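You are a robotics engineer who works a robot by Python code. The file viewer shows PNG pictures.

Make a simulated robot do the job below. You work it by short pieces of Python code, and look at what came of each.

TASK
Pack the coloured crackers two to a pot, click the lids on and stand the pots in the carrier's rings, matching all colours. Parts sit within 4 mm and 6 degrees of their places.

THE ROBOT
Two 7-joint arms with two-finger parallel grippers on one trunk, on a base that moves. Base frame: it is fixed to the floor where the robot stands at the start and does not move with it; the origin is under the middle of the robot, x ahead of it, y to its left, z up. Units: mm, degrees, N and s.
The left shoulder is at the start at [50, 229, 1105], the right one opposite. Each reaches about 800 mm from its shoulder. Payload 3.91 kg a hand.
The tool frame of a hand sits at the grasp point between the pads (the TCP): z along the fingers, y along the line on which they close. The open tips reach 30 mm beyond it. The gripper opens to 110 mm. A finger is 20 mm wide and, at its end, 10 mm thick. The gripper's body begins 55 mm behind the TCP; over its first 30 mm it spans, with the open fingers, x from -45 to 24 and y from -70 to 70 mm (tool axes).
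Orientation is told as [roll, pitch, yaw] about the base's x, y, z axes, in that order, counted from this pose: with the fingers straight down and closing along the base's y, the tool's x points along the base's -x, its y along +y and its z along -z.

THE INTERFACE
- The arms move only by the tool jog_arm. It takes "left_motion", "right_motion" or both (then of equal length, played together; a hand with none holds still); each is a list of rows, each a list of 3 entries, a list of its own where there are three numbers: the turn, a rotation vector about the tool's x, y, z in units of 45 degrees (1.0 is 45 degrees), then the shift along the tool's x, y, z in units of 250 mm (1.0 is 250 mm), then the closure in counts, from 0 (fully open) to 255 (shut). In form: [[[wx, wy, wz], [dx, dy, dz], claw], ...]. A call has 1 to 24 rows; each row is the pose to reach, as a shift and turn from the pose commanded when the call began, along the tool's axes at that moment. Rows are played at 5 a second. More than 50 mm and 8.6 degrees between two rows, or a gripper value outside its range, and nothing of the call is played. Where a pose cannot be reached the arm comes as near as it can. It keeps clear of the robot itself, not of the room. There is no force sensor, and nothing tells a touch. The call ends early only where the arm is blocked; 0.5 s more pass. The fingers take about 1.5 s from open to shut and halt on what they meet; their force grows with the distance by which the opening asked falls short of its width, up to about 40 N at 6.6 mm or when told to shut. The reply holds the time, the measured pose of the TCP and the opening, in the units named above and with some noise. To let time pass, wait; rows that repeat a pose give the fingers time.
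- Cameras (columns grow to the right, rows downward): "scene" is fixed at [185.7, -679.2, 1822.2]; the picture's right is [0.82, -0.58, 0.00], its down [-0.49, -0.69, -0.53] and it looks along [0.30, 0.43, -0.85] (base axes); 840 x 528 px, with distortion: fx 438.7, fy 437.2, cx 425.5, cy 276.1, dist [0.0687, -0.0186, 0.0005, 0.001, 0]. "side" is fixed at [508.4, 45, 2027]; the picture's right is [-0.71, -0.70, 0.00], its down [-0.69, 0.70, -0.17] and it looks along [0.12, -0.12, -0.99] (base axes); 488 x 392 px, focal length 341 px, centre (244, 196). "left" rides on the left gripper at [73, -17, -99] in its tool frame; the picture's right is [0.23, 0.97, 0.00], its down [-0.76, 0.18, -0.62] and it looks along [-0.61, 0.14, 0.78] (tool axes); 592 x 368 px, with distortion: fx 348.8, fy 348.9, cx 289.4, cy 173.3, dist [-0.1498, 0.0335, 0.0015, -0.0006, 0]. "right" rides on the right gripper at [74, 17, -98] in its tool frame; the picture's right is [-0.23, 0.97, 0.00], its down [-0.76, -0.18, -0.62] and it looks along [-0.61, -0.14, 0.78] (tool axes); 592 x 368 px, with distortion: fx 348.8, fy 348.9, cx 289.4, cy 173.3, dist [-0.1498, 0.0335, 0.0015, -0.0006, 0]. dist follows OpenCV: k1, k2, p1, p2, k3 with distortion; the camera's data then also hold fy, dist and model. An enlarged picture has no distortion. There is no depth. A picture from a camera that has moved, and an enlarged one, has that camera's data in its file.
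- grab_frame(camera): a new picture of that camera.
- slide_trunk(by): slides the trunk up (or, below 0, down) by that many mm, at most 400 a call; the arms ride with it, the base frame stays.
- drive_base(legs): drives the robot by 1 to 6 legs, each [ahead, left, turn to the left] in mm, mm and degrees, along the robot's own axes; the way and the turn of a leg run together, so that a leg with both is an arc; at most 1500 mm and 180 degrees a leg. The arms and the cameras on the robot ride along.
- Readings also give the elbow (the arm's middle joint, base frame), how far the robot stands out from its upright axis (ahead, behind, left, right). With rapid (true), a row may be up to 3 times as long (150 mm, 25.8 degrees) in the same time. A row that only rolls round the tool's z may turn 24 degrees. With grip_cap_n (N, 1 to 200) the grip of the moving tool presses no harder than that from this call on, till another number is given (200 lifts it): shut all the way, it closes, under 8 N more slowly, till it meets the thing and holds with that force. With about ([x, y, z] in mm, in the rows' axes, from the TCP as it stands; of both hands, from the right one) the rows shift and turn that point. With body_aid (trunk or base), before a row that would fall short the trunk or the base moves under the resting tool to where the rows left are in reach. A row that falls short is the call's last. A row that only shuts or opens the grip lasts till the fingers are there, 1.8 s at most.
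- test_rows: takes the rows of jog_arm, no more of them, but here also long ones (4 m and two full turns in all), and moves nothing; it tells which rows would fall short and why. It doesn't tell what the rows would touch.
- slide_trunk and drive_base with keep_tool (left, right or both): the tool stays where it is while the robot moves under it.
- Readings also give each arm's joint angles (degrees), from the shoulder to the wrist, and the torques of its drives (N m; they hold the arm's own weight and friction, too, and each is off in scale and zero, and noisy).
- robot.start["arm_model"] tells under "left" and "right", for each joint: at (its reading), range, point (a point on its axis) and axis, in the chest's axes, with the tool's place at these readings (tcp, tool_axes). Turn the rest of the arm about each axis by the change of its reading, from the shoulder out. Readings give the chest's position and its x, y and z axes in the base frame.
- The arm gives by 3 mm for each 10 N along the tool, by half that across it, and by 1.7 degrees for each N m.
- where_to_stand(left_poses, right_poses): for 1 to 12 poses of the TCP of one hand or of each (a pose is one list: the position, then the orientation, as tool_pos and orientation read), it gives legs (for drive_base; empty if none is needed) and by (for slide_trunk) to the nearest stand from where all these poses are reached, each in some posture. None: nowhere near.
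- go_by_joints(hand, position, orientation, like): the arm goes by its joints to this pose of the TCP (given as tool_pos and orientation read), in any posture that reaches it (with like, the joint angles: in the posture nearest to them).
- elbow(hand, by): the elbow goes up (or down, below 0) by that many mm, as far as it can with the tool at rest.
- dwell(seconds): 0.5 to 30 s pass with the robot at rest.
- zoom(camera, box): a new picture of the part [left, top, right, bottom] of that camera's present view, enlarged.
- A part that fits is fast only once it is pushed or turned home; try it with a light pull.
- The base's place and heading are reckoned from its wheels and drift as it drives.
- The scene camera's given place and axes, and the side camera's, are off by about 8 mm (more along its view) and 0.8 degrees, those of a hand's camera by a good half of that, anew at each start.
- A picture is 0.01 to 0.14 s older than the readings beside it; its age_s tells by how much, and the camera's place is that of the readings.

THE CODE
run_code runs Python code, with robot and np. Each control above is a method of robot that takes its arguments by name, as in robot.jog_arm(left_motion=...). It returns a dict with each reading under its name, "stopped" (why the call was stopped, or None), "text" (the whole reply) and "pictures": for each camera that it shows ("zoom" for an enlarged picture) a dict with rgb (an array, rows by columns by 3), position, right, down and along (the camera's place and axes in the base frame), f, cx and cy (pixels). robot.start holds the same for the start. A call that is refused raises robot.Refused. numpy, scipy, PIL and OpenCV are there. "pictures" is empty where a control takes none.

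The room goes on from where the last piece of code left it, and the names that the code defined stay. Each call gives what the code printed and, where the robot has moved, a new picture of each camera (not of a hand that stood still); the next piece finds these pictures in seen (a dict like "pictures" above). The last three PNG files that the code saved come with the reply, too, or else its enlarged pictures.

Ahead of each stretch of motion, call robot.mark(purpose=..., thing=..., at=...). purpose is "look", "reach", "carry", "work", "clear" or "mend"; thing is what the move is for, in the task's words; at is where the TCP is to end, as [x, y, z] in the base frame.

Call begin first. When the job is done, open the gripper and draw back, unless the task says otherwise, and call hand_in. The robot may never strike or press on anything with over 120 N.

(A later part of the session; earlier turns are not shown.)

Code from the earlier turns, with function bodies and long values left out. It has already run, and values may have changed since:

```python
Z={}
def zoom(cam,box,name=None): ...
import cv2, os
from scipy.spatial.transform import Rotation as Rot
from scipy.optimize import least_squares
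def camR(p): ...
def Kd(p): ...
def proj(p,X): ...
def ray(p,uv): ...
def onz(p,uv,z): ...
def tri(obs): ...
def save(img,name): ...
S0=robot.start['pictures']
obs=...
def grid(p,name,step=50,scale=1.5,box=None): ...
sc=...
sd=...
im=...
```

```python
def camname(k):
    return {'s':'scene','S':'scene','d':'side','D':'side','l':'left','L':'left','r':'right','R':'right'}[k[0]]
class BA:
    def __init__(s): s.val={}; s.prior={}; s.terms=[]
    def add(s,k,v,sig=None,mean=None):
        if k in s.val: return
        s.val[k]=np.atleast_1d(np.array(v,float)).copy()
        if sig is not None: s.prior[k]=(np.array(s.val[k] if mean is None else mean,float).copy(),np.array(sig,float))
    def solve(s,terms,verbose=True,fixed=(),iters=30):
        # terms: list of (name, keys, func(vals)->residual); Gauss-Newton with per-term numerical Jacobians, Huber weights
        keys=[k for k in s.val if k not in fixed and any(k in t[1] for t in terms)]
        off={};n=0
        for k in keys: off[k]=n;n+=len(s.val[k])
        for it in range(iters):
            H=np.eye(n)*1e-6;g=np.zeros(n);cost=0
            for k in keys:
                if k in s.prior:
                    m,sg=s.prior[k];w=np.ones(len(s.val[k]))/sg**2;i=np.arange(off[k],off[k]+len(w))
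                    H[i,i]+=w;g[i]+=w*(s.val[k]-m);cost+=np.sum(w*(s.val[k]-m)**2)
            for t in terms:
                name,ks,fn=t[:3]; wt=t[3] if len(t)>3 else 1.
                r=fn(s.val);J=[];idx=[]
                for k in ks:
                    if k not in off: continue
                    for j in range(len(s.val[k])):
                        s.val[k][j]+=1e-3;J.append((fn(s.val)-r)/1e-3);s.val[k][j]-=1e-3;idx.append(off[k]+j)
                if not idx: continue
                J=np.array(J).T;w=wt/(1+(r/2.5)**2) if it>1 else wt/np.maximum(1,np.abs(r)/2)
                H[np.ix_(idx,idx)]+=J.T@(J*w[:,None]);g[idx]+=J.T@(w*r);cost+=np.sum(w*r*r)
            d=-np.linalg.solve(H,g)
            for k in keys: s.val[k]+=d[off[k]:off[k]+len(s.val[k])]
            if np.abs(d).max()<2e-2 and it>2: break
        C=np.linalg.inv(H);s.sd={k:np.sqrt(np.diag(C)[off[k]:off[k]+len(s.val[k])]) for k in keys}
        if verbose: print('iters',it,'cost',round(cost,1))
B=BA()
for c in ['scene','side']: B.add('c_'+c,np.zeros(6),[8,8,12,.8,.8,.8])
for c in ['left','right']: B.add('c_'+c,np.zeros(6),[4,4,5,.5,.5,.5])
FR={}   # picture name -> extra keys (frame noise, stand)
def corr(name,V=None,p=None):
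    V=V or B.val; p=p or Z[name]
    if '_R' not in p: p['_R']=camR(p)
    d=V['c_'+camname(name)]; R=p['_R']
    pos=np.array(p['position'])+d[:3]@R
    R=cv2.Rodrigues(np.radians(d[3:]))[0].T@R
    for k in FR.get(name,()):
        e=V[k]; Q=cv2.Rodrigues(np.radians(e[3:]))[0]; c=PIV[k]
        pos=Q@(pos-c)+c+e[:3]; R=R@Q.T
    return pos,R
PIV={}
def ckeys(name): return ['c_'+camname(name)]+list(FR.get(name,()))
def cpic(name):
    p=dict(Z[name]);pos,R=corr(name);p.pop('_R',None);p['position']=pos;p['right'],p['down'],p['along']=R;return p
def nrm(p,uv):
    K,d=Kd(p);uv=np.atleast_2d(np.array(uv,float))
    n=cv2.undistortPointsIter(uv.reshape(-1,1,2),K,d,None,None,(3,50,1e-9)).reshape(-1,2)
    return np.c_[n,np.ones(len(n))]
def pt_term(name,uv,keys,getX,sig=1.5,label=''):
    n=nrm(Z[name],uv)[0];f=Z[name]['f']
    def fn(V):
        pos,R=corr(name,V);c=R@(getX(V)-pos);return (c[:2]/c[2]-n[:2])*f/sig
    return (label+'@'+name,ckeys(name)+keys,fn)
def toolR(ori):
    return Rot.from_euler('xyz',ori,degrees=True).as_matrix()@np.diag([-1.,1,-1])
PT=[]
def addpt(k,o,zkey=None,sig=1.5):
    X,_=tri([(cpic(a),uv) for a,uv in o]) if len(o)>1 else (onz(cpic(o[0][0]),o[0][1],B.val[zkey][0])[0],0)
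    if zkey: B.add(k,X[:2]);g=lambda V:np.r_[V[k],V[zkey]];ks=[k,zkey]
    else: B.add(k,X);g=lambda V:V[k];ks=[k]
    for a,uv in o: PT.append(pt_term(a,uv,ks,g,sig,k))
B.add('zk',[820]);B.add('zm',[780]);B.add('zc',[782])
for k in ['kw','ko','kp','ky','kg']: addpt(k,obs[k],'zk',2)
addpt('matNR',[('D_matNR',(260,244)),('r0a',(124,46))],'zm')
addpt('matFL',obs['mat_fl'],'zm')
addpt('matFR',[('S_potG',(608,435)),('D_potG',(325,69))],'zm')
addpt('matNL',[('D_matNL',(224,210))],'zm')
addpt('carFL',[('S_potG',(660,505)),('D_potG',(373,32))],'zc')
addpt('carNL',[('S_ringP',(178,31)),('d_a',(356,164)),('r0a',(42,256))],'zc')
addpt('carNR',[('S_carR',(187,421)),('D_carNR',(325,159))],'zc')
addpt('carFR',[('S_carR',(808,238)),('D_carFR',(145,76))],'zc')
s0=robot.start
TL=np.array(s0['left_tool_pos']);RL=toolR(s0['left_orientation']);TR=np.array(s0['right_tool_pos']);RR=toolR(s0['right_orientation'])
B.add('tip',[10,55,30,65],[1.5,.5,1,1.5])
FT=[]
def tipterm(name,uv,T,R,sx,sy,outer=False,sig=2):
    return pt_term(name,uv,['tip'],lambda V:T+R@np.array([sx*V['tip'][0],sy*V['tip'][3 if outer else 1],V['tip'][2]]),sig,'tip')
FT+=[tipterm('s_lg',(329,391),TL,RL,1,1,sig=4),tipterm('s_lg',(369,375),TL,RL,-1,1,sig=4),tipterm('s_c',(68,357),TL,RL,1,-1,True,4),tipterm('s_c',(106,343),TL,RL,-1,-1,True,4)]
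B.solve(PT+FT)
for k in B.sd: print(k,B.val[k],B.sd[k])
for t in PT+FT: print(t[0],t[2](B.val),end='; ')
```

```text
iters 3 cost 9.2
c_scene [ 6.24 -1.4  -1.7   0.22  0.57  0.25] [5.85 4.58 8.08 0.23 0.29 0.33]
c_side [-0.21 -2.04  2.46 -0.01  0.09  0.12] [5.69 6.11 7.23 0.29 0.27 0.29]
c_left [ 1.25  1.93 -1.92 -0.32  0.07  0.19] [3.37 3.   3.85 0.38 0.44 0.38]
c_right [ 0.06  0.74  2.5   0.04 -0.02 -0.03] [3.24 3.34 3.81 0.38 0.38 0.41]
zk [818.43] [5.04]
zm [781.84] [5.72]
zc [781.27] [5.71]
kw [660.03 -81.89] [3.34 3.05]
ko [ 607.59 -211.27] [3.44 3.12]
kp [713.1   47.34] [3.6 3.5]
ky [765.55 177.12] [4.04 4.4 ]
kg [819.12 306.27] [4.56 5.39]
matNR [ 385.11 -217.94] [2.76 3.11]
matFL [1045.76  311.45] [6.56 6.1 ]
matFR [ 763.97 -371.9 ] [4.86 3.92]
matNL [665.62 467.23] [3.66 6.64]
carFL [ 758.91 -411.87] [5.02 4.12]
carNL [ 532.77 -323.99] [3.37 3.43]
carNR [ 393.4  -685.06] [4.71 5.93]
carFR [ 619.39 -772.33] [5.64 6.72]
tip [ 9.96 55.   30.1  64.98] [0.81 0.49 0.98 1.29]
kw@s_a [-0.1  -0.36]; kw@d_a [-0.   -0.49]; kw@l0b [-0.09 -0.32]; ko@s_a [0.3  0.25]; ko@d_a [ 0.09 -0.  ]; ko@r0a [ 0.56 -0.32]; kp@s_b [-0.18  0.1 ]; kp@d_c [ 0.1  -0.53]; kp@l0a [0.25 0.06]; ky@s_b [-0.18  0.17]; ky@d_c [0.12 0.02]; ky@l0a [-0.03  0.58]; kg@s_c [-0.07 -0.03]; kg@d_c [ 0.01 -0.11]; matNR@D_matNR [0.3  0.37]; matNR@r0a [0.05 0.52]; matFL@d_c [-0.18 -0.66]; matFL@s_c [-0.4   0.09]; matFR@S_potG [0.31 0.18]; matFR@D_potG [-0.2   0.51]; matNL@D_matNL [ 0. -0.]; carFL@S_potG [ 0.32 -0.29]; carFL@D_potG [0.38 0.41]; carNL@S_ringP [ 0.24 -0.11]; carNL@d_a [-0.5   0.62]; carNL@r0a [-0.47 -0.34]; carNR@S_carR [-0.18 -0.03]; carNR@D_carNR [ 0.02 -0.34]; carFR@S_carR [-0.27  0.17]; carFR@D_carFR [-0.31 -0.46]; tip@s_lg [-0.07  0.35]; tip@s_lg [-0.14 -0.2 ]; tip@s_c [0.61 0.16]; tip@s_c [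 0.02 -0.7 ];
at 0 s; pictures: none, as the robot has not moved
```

```python
def circ(c,z,r,n=90,a0=0,a1=360):
    a=np.radians(np.linspace(a0,a1,n,endpoint=False));return np.c_[c[0]+r*np.cos(a),c[1]+r*np.sin(a),np.full(n,z)]
def overlay(name,ptsets,scale=1.5,box=None,gain=1.0,col=(255,0,0)):
    p=cpic(name);im=p['rgb']
    if box is None: box=[0,0,im.shape[1],im.shape[0]]
    x0,y0,x1,y1=box
    im=cv2.resize(np.clip(im[y0:y1,x0:x1].astype(float)*gain,0,255).astype(np.uint8),None,fx=scale,fy=scale,interpolation=cv2.INTER_CUBIC)
    for X in ptsets:
        X=np.atleast_2d(X)
        front=((X-p['position'])@p['along'])>5
        for u,v in proj(p,X[front]) if front.any() else []:
            if abs(u)<5000 and abs(v)<5000: cv2.circle(im,(int(round((u-x0+.5)*scale-.5)),int(round((v-y0+.5)*scale-.5))),1,col,-1)
    return im
def fitcirc(name,uvs,z):
    X=onz(cpic(name),uvs,z)[:,:2]
    r=least_squares(lambda q:np.linalg.norm(X-q[:2],axis=1)-q[2],np.r_[X.mean(0),50]);return r.x,r.fun
def fitcirc2(obs,z0=800):
    def f(q): return np.concatenate([np.linalg.norm(onz(cpic(a),uv,q[2])[:,:2]-q[:2],axis=1)-q[3] for a,uv in obs])
    X=onz(cpic(obs[0][0]),obs[0][1],z0)
    r=least_squares(f,np.r_[X.mean(0),50]);return r.x,r.fun
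# pot G rim
print('rim',*fitcirc2([('S_potG',[(420,141),(553,255),(445,341),(311,232),(500,163),(350,305)]),('D_potG',[(240,99),(332,185),(245,281),(150,195)])],830))
print('band lower',*fitcirc2([('S_potG',[(420,389),(301,290),(350,368),(500,358),(410,190)]),('D_potG',[(240,293),(236,122),(180,268),(300,268)])],795))
print('lidO top',*fitcirc2([('S_potG',[(122,239),(253,345),(50,262),(200,263)]),('D_potG',[(332,318),(240,390),(400,348)]),],795))
print('ringP outer',*fitcirc2([('S_ringP',[(408,121),(569,270),(430,406),(271,258)])],795))
print(fitcirc('S_ringP',[(408,121),(569,270),(430,406),(271,258)],791),fitcirc('S_ringP',[(408,131),(557,272),(430,393),(283,257)],791))
grid(Z['S_lidO'],'a.png',scale=2.5,box=[230,100,620,430],step=25);grid(Z['D_lidO'],'b.png',scale=3,box=[100,60,400,340],step=25);grid(Z['S_st5'],'c.png',scale=3,box=[280,140,580,400],step=25)
```

```text
rim [ 738.44 -264.67  836.01   55.07] [-0.9   0.65 -0.11 -1.04  0.15 -1.89  0.24  0.2   3.33 -0.64]
band lower [ 736.62 -265.35  797.38   54.42] [ 1.02 -0.53  1.44 -1.97  0.43  0.31  0.84 -0.39 -1.14]
lidO top [ 608.11 -212.08  797.48   57.28] [ 0.65  0.35 -0.19 -0.62  0.03 -0.11 -0.11]
ringP outer [ 191.83 -682.04 1821.88    0.15] [-0.  0. -0.  0.]
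(array([ 547.74, -467.05,   61.16]), array([-0.01,  0.01, -0.01,  0.01])) (array([ 547.98, -466.77,   56.24]), array([ 0., -0.,  0., -0.]))
at 0 s; pictures: a.png, b.png, c.png
```

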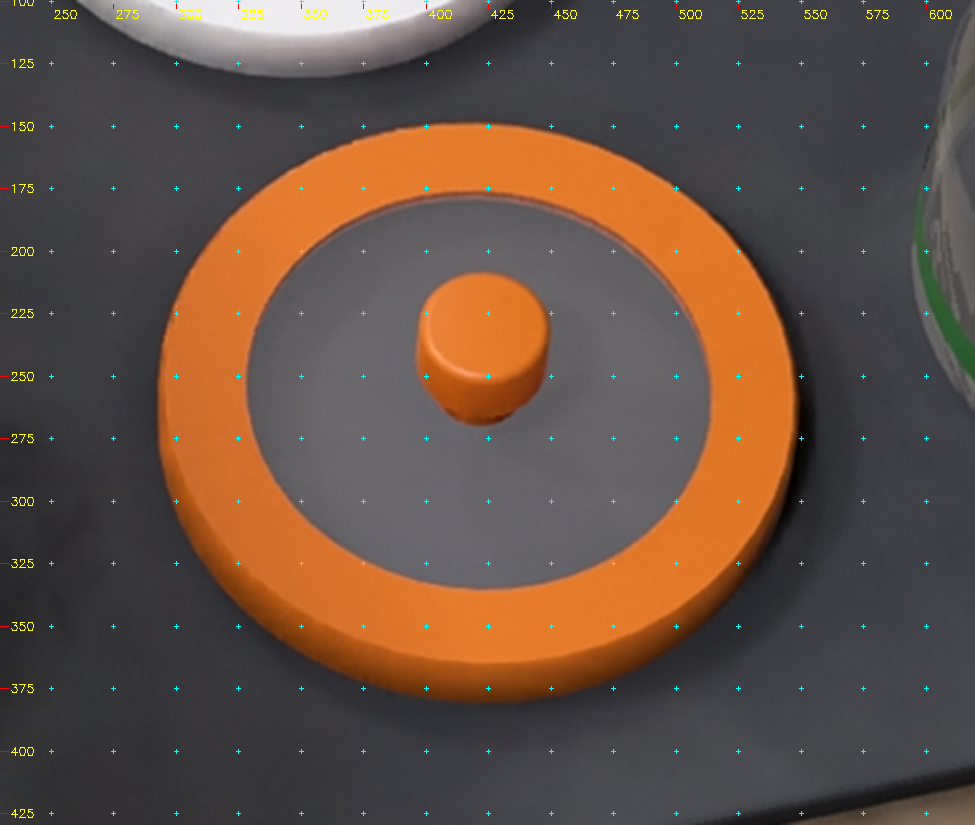

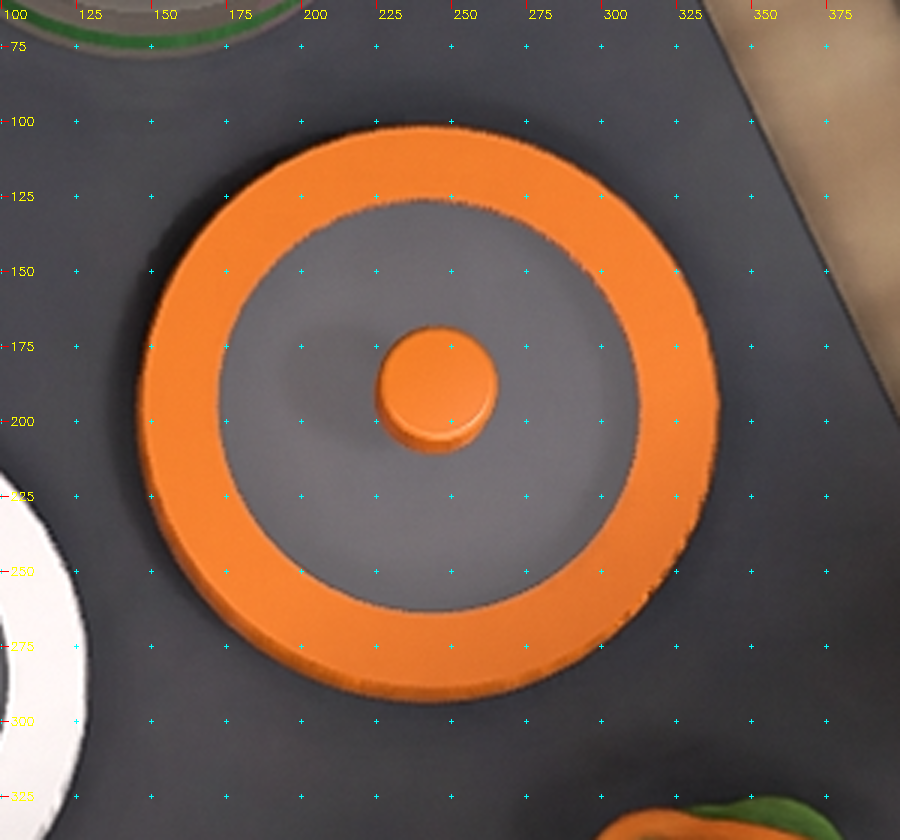

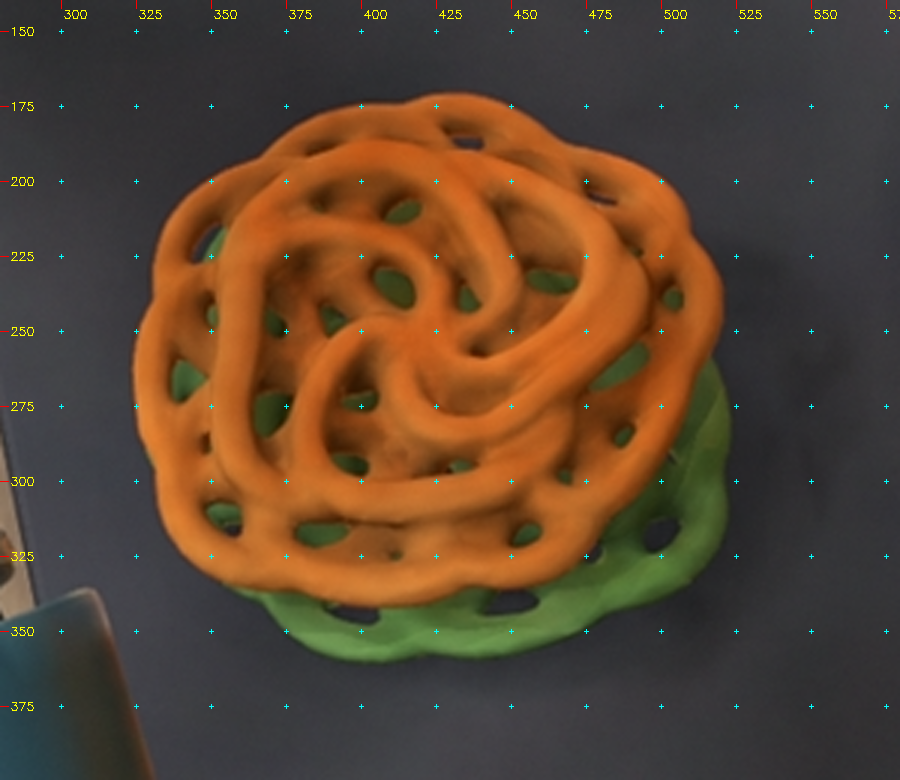

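```python
zoom('scene',[310,125,380,175],'s_lf')
zoom('left',[40,50,200,210],'l_f1')
zoom('left',[390,110,530,270],'l_f2')
def boxpts(T,R,xs,ys,zs,step=2):
    P=[]
    for y in ys:
        for x in xs:
            for z in np.arange(zs[0],zs[1]+.1,step): P.append([x,y,z])
    for z in zs:
        for y in ys:
            for x in np.arange(xs[0],xs[1],step): P.append([x,y,z])
        for x in xs:
            for y in np.arange(min(ys),max(ys),step): P.append([x,y,z])
    return T+np.array(P)@R.T
fb=[boxpts(TL,RL,[-10,10],[s*55,s*65],[-30,30],5) for s in (1,-1)]
save(overlay('s_lf',fb,1.5,gain=1.6),'a.png');save(overlay('l_f1',fb,2,gain=1.6),'b.png');save(overlay('l_f2',fb,2,gain=1.6),'c.png')
```

```text
at 0 s; pictures: a.png, b.png, c.png
```

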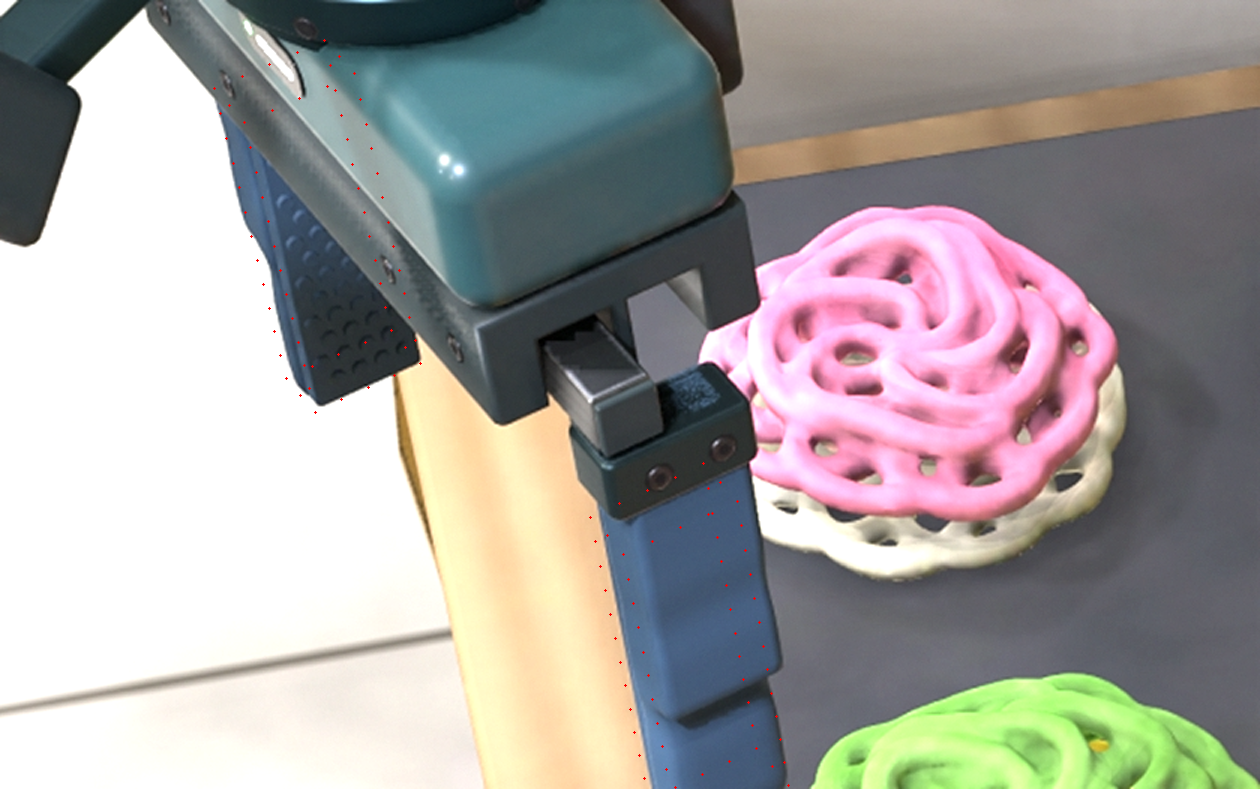

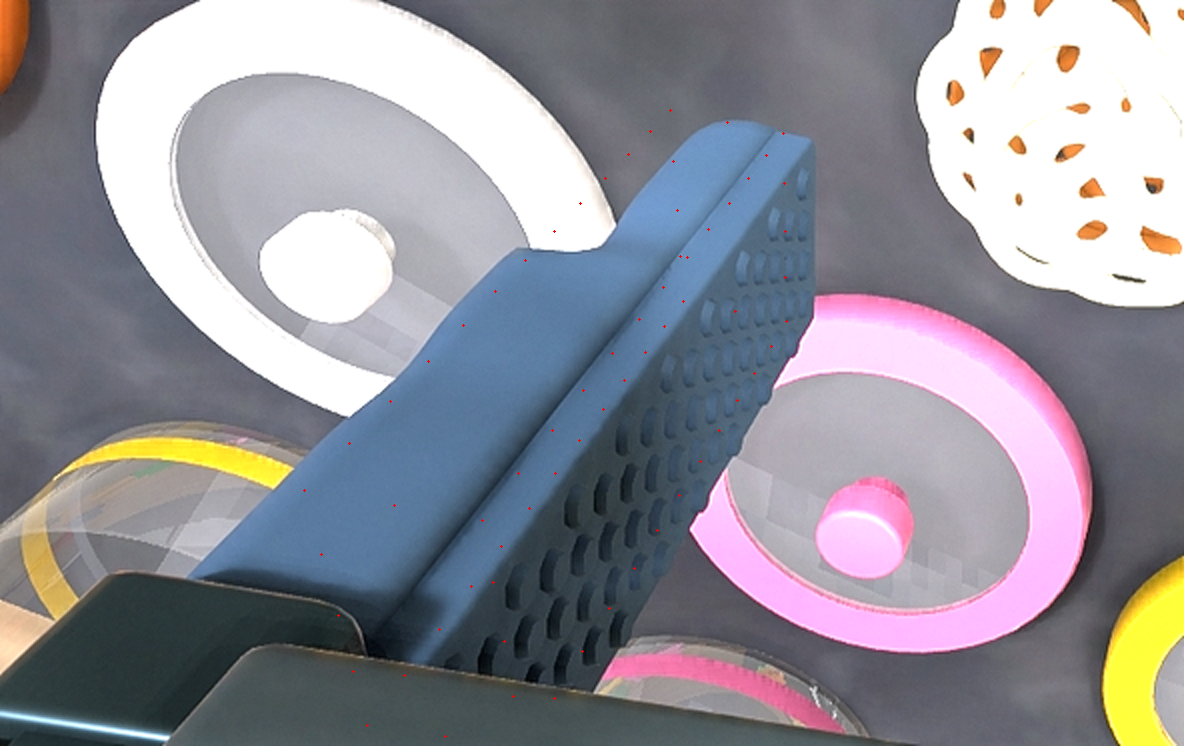

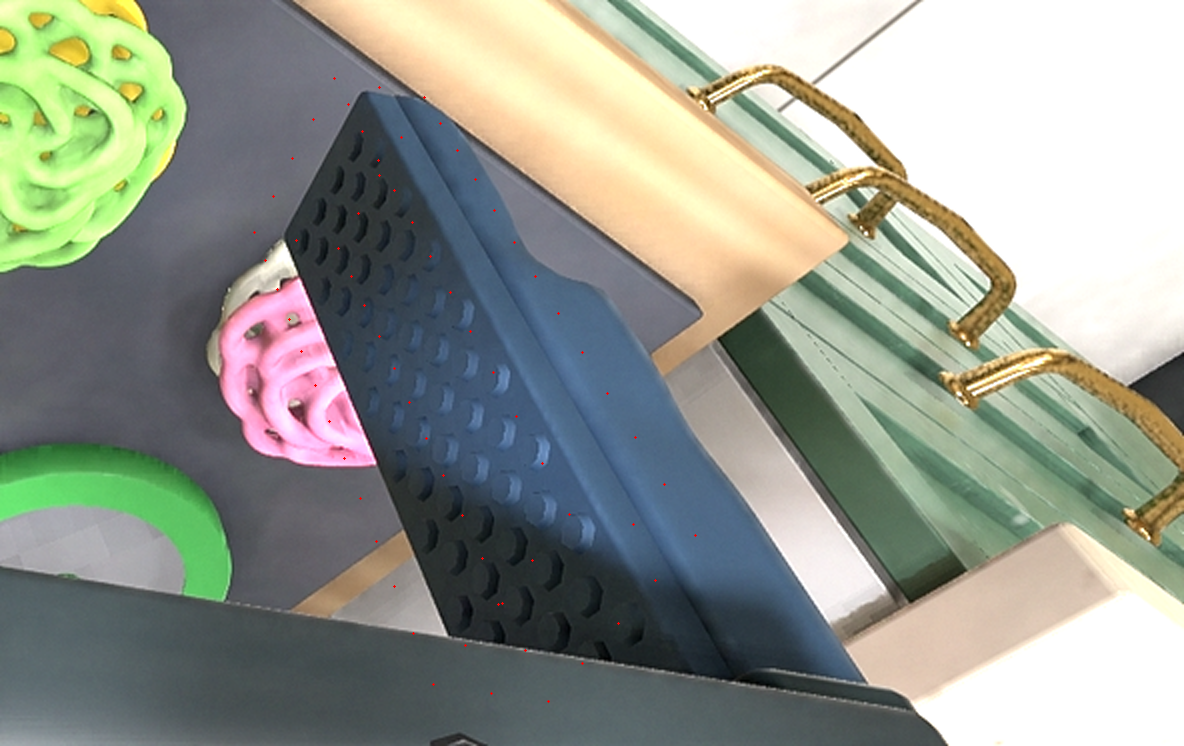

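```python
zoom('right',[60,100,220,260],'r_f1')
zoom('right',[400,50,560,210],'r_f2')
for n,f in (('r_f1','a.png'),('r_f2','b.png')):
    grid(np.clip(Z[n]['rgb']*1.6,0,255).astype(np.uint8),f,scale=2,step=25)
im=np.hstack([Z['l_f1']['rgb'][30:200,320:450],Z['l_f2']['rgb'][30:200,120:250]])
grid(np.clip(im*1.8,0,255).astype(np.uint8),'c.png',scale=5,step=10)
```

```text
at 0 s; pictures: a.png, b.png, c.png
```

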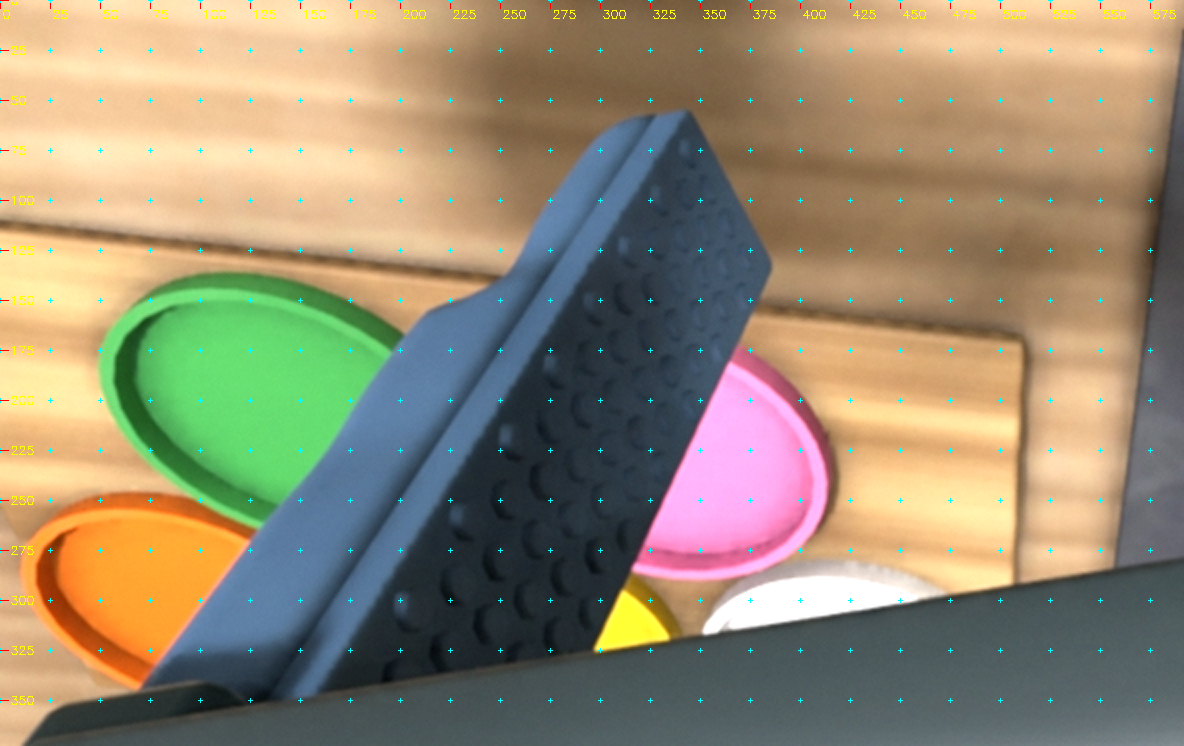

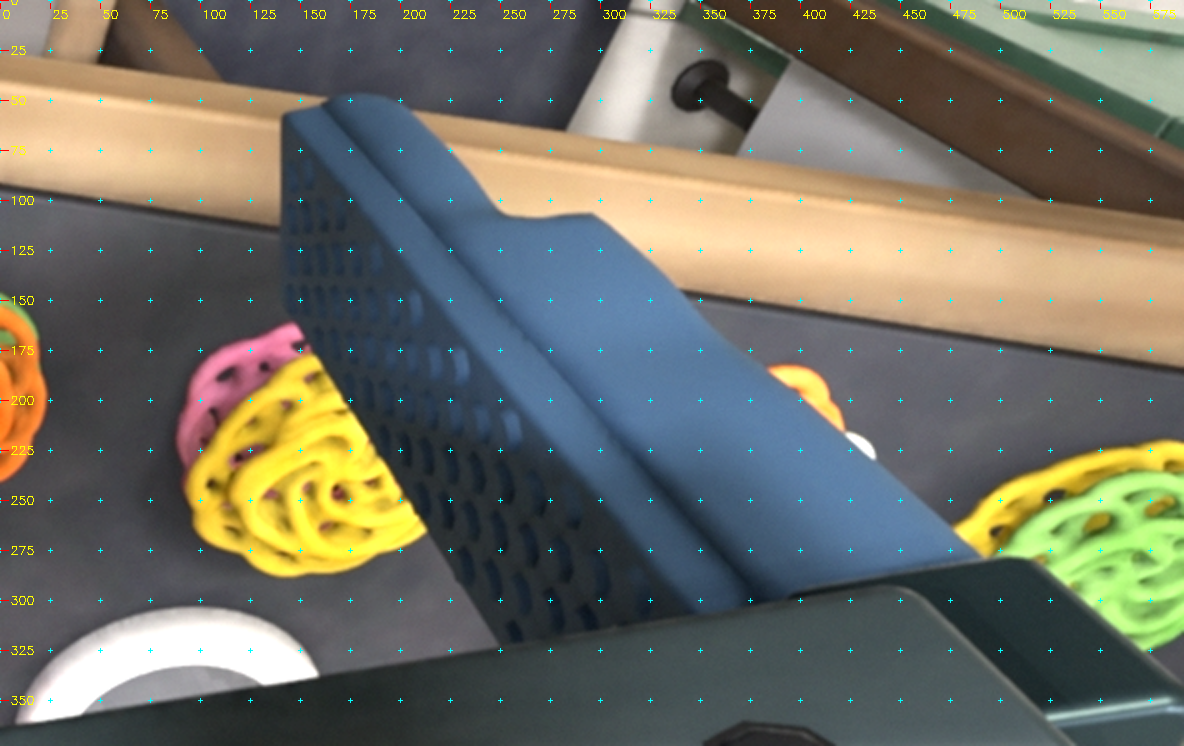

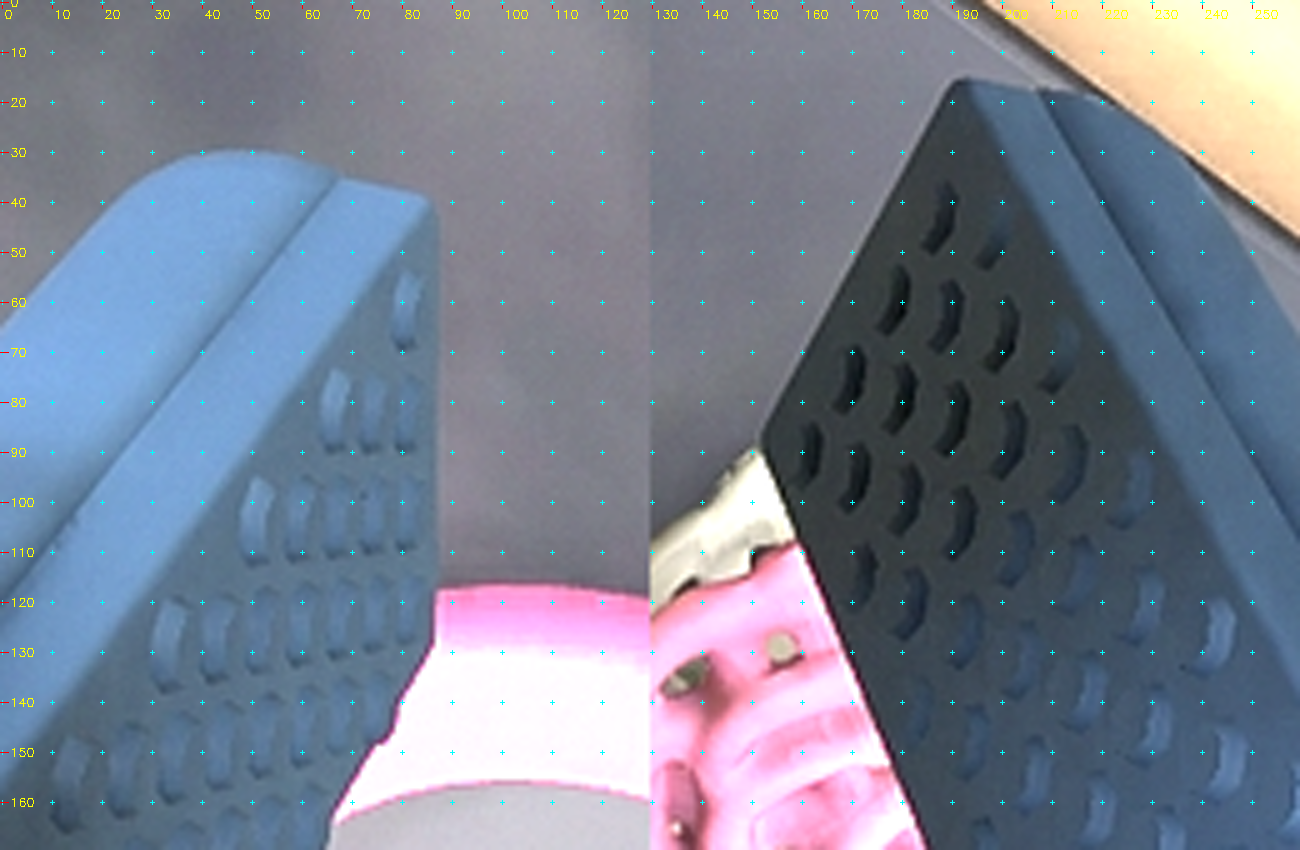

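```python
Z['l_raw0']=S0['left'];Z['r_raw0']=S0['right'];Z['s_raw0']=S0['scene'];Z['d_raw0']=S0['side']
B.add('pad',[10,55,30],[.7,.3,.5]);B.add('screw',[24,25,57,-60],[1.5,10,10,5])
def padterm(name,uv,T,R,sx,sy,sig=1.5): return pt_term(name,uv,['pad'],lambda V:T+R@(V['pad']*[sx,sy,1]),sig,'pad')
def scrterm(name,uv,T,R,i,sy,sig=.8): return pt_term(name,uv,['screw'],lambda V:T+R@np.array([V['screw'][0],sy*V['screw'][i],V['screw'][3]]),sig,'scr')
HT=[padterm('l_f1',(407,69),TL,RL,1,-1),padterm('l_f1',(406.5,159),TL,RL,-1,-1),padterm('l_f2',(181,44.5),TL,RL,1,1),padterm('l_f2',(141.5,118),TL,RL,-1,1),
padterm('r_f1',(344.5,54.5),TR,RR,1,-1),padterm('r_f1',(386,133),TR,RR,-1,-1),padterm('r_f2',(140.5,57),TR,RR,1,1),padterm('r_f2',(141.5,154),TR,RR,-1,1)]
def totool(name,uv,T,R,x):
    p=cpic(name);o=R.T@(p['position']-T);v=ray(p,uv)@R
    return o+v*((x-o[0])/v[:,0])[:,None]
sl=[(69,227),(184,246),(439,281),(517,289)];sr=[(36,285),(118,276),(398,238),(525,216)]
B.solve(PT+FT+HT)
print(totool('l_raw0',sl,TL,RL,24),totool('r_raw0',sr,TR,RR,24))
for k in ['c_left','c_right','c_scene','c_side','pad','zm','zk']: print(k,B.val[k],B.sd[k])
for t in HT: print(t[0],t[2](B.val),end='; ')
print()
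print(totool('l_f1',np.array([(730,121),(700,128),(660,170),(618,222),(600,248),(560,252),(520,248),(460,310),(400,378),(300,465),(200,572)])/2,TL,RL,9))
print(totool('r_f2',np.array([(365,94),(400,101),(450,150),(500,211),(540,218),(595,213),(660,270),(720,335),(850,430),(970,545)])/2,TR,RR,9))
```

```text
iters 3 cost 17.3
[[ 24.   -44.86 -63.71]
 [ 24.   -24.81 -63.43]
 [ 24.    24.32 -63.45]
 [ 24.    44.28 -63.47]] [[ 24.   -44.14 -62.99]
 [ 24.   -24.36 -62.77]
 [ 24.    24.89 -62.64]
 [ 24.    45.12 -62.65]]
c_left [-1.71  0.97 -1.64 -0.49  0.12 -0.14] [1.19 0.92 0.95 0.31 0.39 0.16]
c_right [ 2.86  5.52  4.71  0.17 -0.26 -0.36] [0.99 0.87 0.91 0.31 0.33 0.16]
c_scene [ 6.13 -3.45  4.14  0.24  0.6  -0.02] [5.55 4.35 6.65 0.21 0.27 0.22]
c_side [ 0.48 -1.87  7.66  0.03  0.08 -0.09] [5.46 6.02 5.99 0.29 0.25 0.22]
pad [ 9.65 55.05 30.  ] [0.13 0.29 0.49]
zm [787.38] [3.79]
zk [822.84] [3.18]
pad@l_f1 [-0.14 -0.12]; pad@l_f1 [0.18 0.27]; pad@l_f2 [ 0.12 -0.31]; pad@l_f2 [-0.27  0.1 ]; pad@r_f1 [-0.29 -0.1 ]; pad@r_f1 [0.39 0.47]; pad@r_f2 [0.59 0.62]; pad@r_f2 [-0.61 -0.93]; 
[[  9.   -62.85  31.07]
 [  9.   -64.62  28.41]
 [  9.   -64.79  19.1 ]
 [  9.   -64.48   9.13]
 [  9.   -64.15   4.67]
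 [  9.   -66.42   2.94]
 [  9.   -69.1    2.38]
 [  9.   -69.06  -7.35]
 [  9.   -68.71 -16.51]
 [  9.   -69.46 -26.95]
 [  9.   -69.21 -37.34]]
[[  9.    62.96  32.38]
 [  9.    64.97  29.41]
 [  9.    65.06  18.16]
 [  9.    64.42   6.52]
 [  9.    66.4    4.29]
 [  9.    69.91   3.45]
 [  9.    70.03  -5.94]
 [  9.    69.45 -14.9 ]
 [  9.    70.65 -26.63]
 [  9.    70.31 -37.58]]
at 0 s; pictures: none, as the robot has not moved
```

```python
B.val['screw'][:]=[24,24.6,44.6,-63.1]
for nm,pts,T,R in (('l_raw0',sl,TL,RL),('r_raw0',sr,TR,RR)):
    for uv,(i,sy) in zip(pts,[(2,-1),(1,-1),(1,1),(2,1)]): HT.append(scrterm(nm,uv,T,R,i,sy))
B.prior['screw']=(np.array([24,24.6,44.6,-63.1]),np.array([1.5,5,5,5]))
B.solve(PT+FT+HT)
for k in ['c_left','c_right','c_scene','c_side','pad','screw','zm','zk']: print(k,B.val[k],B.sd[k])
def rect(name,c,z,half=65,ppm=4,ax=None):
    # top view: up = +x (or ax), left = +y
    p=cpic(name);n=int(2*half*ppm);g=(np.arange(n)+.5)/ppm-half
    a=np.array([1.,0]) if ax is None else np.array(ax);b=np.array([-a[1],a[0]])
    X=np.array(c[:2])[None,None]-g[:,None,None]*a-g[None,:,None]*b
    X=np.concatenate([X,np.full((n,n,1),z)],2).reshape(-1,3)
    uv=proj(p,X).reshape(n,n,2).astype(np.float32)
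    return cv2.remap(p['rgb'],uv[...,0],uv[...,1],cv2.INTER_LINEAR)
zm=B.val['zm'][0]
ST={i:onz(cpic('D_st%d'%i),(243,196),zm+25)[0,:2] for i in range(1,6)}
print(ST)
save(np.vstack([np.hstack([rect(n+'_st%d'%i,ST[i],zm+24,60,2.6) for i in range(1,6)]) for n in 'DS']),'a.png')
```

```text
iters 3 cost 22.2
c_left [-1.75  0.44 -1.48 -0.66  0.13 -0.11] [0.43 0.77 0.89 0.26 0.16 0.1 ]
c_right [ 2.96  5.86  4.51  0.27 -0.32 -0.27] [0.42 0.74 0.86 0.26 0.15 0.09]
c_scene [ 4.95 -2.44  2.15  0.27  0.66  0.03] [5.39 4.22 5.28 0.21 0.27 0.2 ]
c_side [ 0.45 -2.09  5.57  0.03  0.07 -0.01] [5.41 6.   4.87 0.28 0.24 0.2 ]
pad [ 9.65 55.06 30.01] [0.13 0.29 0.49]
screw [ 23.18  25.04  45.52 -62.44] [0.7  0.35 0.62 0.84]
zm [786.58] [3.2]
zk [822.18] [2.47]
{1: array([688.42, 354.8 ]), 2: array([638.77, 225.69]), 3: array([585.89, 101.73]), 4: array([529.67, -26.49]), 5: array([ 477.52, -161.85])}
at 0 s; pictures: a.png
```

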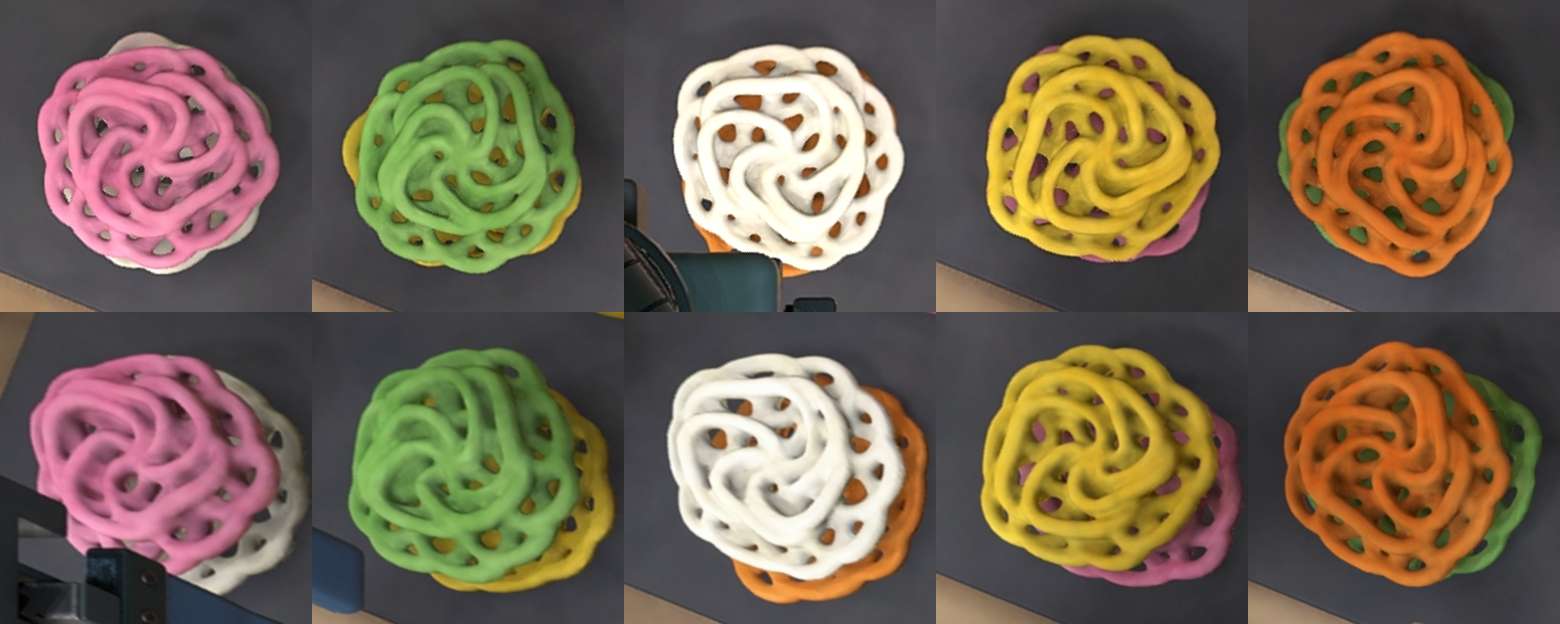

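```python
zoom('scene',[20,180,440,500],'s_body')
zoom('side',[230,190,488,392],'d_body')
zoom('right',[0,0,592,200],'r_under')
```

```text
at 0 s; pictures: 071_zoom.png, 072_zoom.png, 073_zoom.png
```

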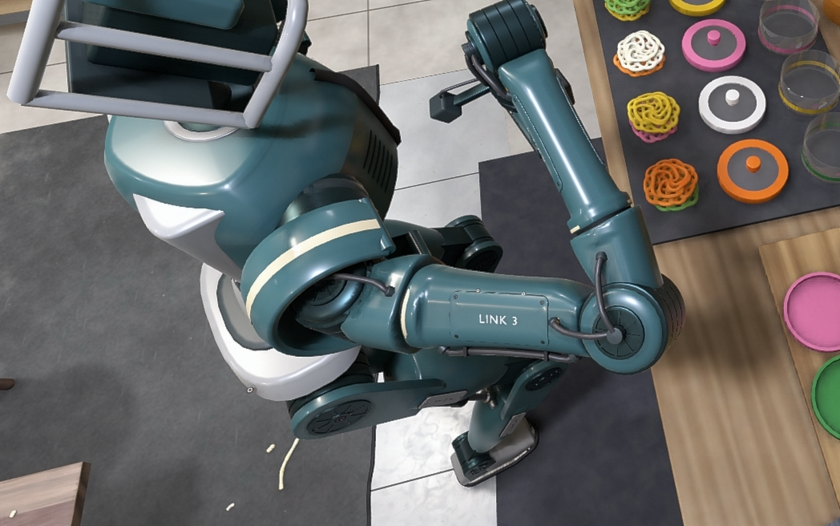

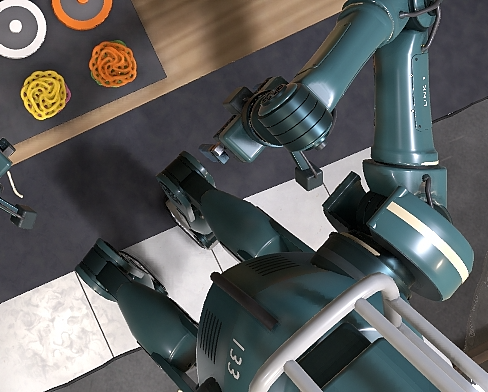

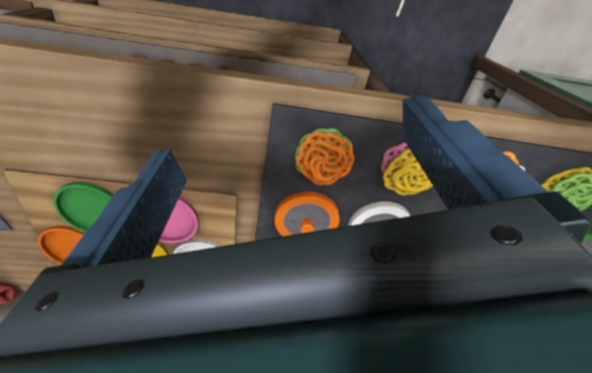

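```python
e=B.val['matNL']-B.val['matNR'];ev=e/np.linalg.norm(e);eu=np.array([ev[1],-ev[0]]);TH=np.degrees(np.arctan2(eu[1],eu[0]));print(eu,ev,TH)
def uv_(X): X=np.atleast_2d(X); return np.c_[X[:,:2]@eu,X[:,:2]@ev,X[:,2:]]
def xy_(u,v,z=None): q=eu*u+ev*v; return q if z is None else np.r_[q,z]
print('L knee',tri([(cpic('s_body'),(483,232)),(cpic('d_body'),(92,258))]))
print('R knee',tri([(cpic('s_body'),(562,365)),(cpic('d_body'),(180,168))]))
for z in (400,450,500): print(z,onz(cpic('d_body'),[(75,272),(97,238),(156,178),(185,151)],z))
print('foot',onz(cpic('s_body'),[(538,435),(525,415),(468,486)],10))
print('table edge',uv_(onz(cpic('r_under'),[(0,44),(200,70),(400,96),(590,122)],zm-3)))
print('table corner',uv_(onz(cpic('D_matNL'),[(222,291)],zm-3)))
for k in ['matNR','matNL','matFR','matFL','carNL','carNR','carFR','carFL','ko','kg']: print(k,uv_(B.val[k]))
zoom('right',[200,0,592,130],'r_under2');zoom('left',[350,0,592,260],'l_under');zoom('side',[0,160,240,392],'d_left')
```

```text
[ 0.93 -0.38] [0.38 0.93] -22.12286970656011
L knee (array([197.28, 143.17, 462.72]), array([0.05, 0.05]))
R knee (array([ 184.64, -162.91,  390.87]), array([11.79, 11.79]))
400 [[ 191.81  198.89  400.  ]
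 [ 207.82  105.28  400.  ]
 [ 201.42  -98.42  400.  ]
 [ 194.16 -196.36  400.  ]]
450 [[ 201.62  194.07  450.  ]
 [ 217.14  103.35  450.  ]
 [ 210.94  -94.08  450.  ]
 [ 203.9  -188.99  450.  ]]
500 [[ 211.43  189.25  500.  ]
 [ 226.46  101.42  500.  ]
 [ 220.46  -89.73  500.  ]
 [ 213.65 -181.63  500.  ]]
foot [[  68.74 -145.38   10.  ]
 [  65.14  -86.51   10.  ]
 [-114.12 -151.57   10.  ]]
table edge [[ 420.91 -410.49  783.58]
 [ 412.49 -158.28  783.58]
 [ 403.23  118.84  783.58]
 [ 395.35  410.29  783.58]]
table corner [[399.28 697.   783.58]]
matNR [[440.87 -56.22]]
matNL [[440.87 679.4 ]]
matFR [[847.32 -55.46]]
matFL [[849.23 679.39]]
carNL [[616.49 -98.58]]
carNR [[ 624.25 -483.27]]
carFR [[ 865.3  -478.43]]
carFL [[857.9  -94.05]]
ko [[642.77  33.37]]
kg [[642.6  589.41]]
at 0 s; pictures: 074_zoom.png, 075_zoom.png, 076_zoom.png
```

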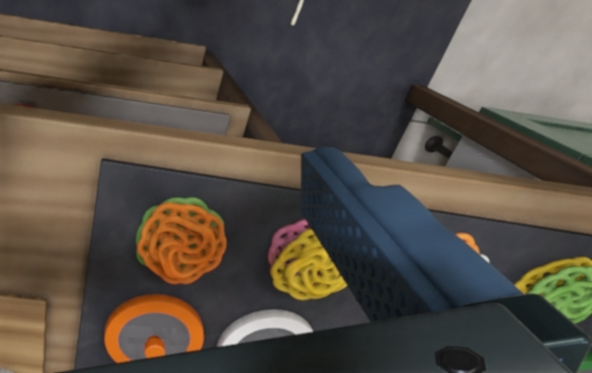

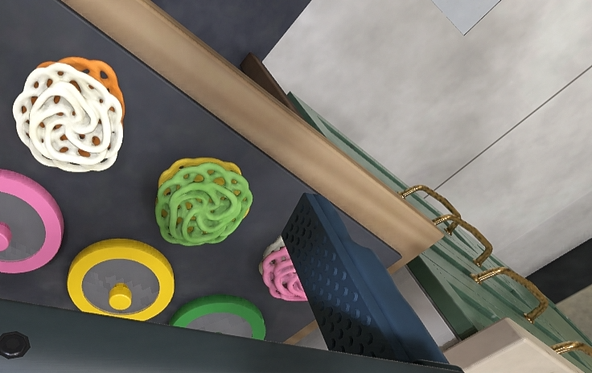

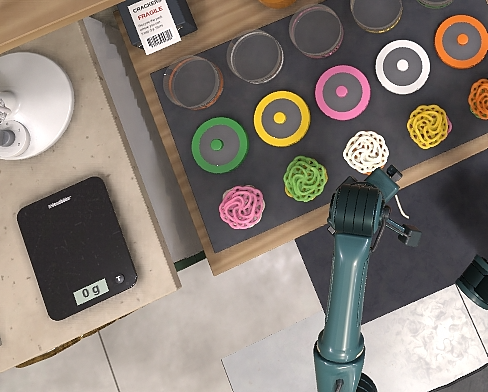

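```python
import time
from scipy.ndimage import map_coordinates, gaussian_filter1d
def snap(name,c,z,r,side='all',w=5,n=72,minmag=6,mask=None,marg=.25,sm=1.0):
    p=cpic(name);im=p['rgb'].astype(np.float32)
    a=np.linspace(0,2*np.pi,n,endpoint=False);d=np.c_[np.cos(a),np.sin(a)]
    tc=p['position'][:2]-np.array(c[:2]);tc/=np.linalg.norm(tc);k=d@tc
    if side=='near': d=d[k>marg]
    if side=='far': d=d[k<-marg]
    X=np.c_[c[:2]+r*d,np.full(len(d),z)];Tn=np.c_[-d[:,1],d[:,0],np.zeros(len(d))]
    ok=((X-p['position'])@p['along'])>20;X=X[ok];Tn=Tn[ok]
    if not len(X): return np.zeros((0,2))
    if 'dist' in p:
        cc=(X-p['position'])@camR(p).T;ok=np.hypot(cc[:,0],cc[:,1])/cc[:,2]<1.25;X=X[ok];Tn=Tn[ok]
        if not len(X): return np.zeros((0,2))
    u=proj(p,X);t=proj(p,X+Tn*.5)-u;t/=np.linalg.norm(t,axis=1)[:,None];nn=np.c_[t[:,1],-t[:,0]]
    s=np.arange(-w-2,w+2.01,.25);out=[];H,W=im.shape[:2]
    for ui,ti,ni in zip(u,t,nn):
        if not(w+4<ui[0]<W-w-5 and w+4<ui[1]<H-w-5): continue
        if mask is not None and mask(ui): continue
        P=ui[None,None]+s[:,None,None]*ni+np.arange(-2,3)[None,:,None]*ti
        pr=np.stack([map_coordinates(im[...,ch],[P[...,1],P[...,0]],order=1).mean(1) for ch in range(3)],1)
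        g=np.linalg.norm(gaussian_filter1d(pr,4*sm*.7,axis=0,order=1,mode='nearest'),axis=1)*4
        g2=g*np.exp(-.5*(s/(w*1.0))**2);g2[np.abs(s)>w]=0;j=np.argmax(g2)
        while 0<j<len(s)-1 and (g[j+1]>g[j] or g[j-1]>g[j]): j+=1 if g[j+1]>g[j] else -1
        if abs(s[j])>w or g[j]<minmag: continue
        dd=(g[j-1]-g[j+1])/(2*(g[j-1]-2*g[j]+g[j+1])-1e-9)
        out.append(ui+ni*(s[j]+dd*.25))
    return np.array(out).reshape(-1,2)
def circ_term(name,uv,keys,get,sig=1.0,label='',neff=12):
    n=nrm(Z[name],uv);f=Z[name]['f']
    def fn(V):
        pos,R=corr(name,V);c,z,r=get(V);v=n@R;t=(z-pos[2])/v[:,2];X=pos[:2]+v[:,:2]*t[:,None]-c;rho=np.linalg.norm(X,axis=1)
        d=X/rho[:,None];g=np.c_[d,-(d*v[:,:2]).sum(1)/v[:,2]]@R.T   # mm of radius per unit of normalised image shift / t
        return (rho-r)/(t*np.hypot(g[:,0],g[:,1]))*f/sig
    return (label+'@'+name,ckeys(name)+keys,fn,min(1,neff/max(1,len(uv))))
C5='OWPYG'
for c,k in zip('GYPWO',['kg','ky','kp','kw','ko']): B.add('lid'+c,B.val[k])
B.add('lidS',[14.5,57.3,41.3,1.0],[5,3,3,2])   # top above mat, outer r, window r, bottom above mat
B.add('potS',[54,54.6,13,19,54.6],[5,3,5,5,3]) # rim height, rim r, band low, band high, band r
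B.add('ringS',[10,61.2,56.2],[5,3,3])
for c in C5:
    B.add('pot'+c,onz(cpic('D_pot'+c),(241,196),zm+30)[0,:2]); B.add('ring'+c,onz(cpic('D_ring'+c),(243,196),zm+10)[0,:2])
save(np.vstack([np.hstack([rect(n+'_pot'+c,B.val['pot'+c],zm+54,70,2.2) for c in C5]) for n in 'DS']+[np.hstack([rect(n+'_ring'+c,B.val['ring'+c],zm+10,70,2.2) for c in C5]) for n in 'DS']),'a.png')
im=rect('S_potG',B.val['potG'],zm+54,65,7);im2=rect('D_potG',B.val['potG'],zm+54,65,7)
save(np.clip((np.hstack([im,im2])-45.)*2.5,0,255),'b.png')
```

```text
at 0 s; pictures: a.png, b.png
```

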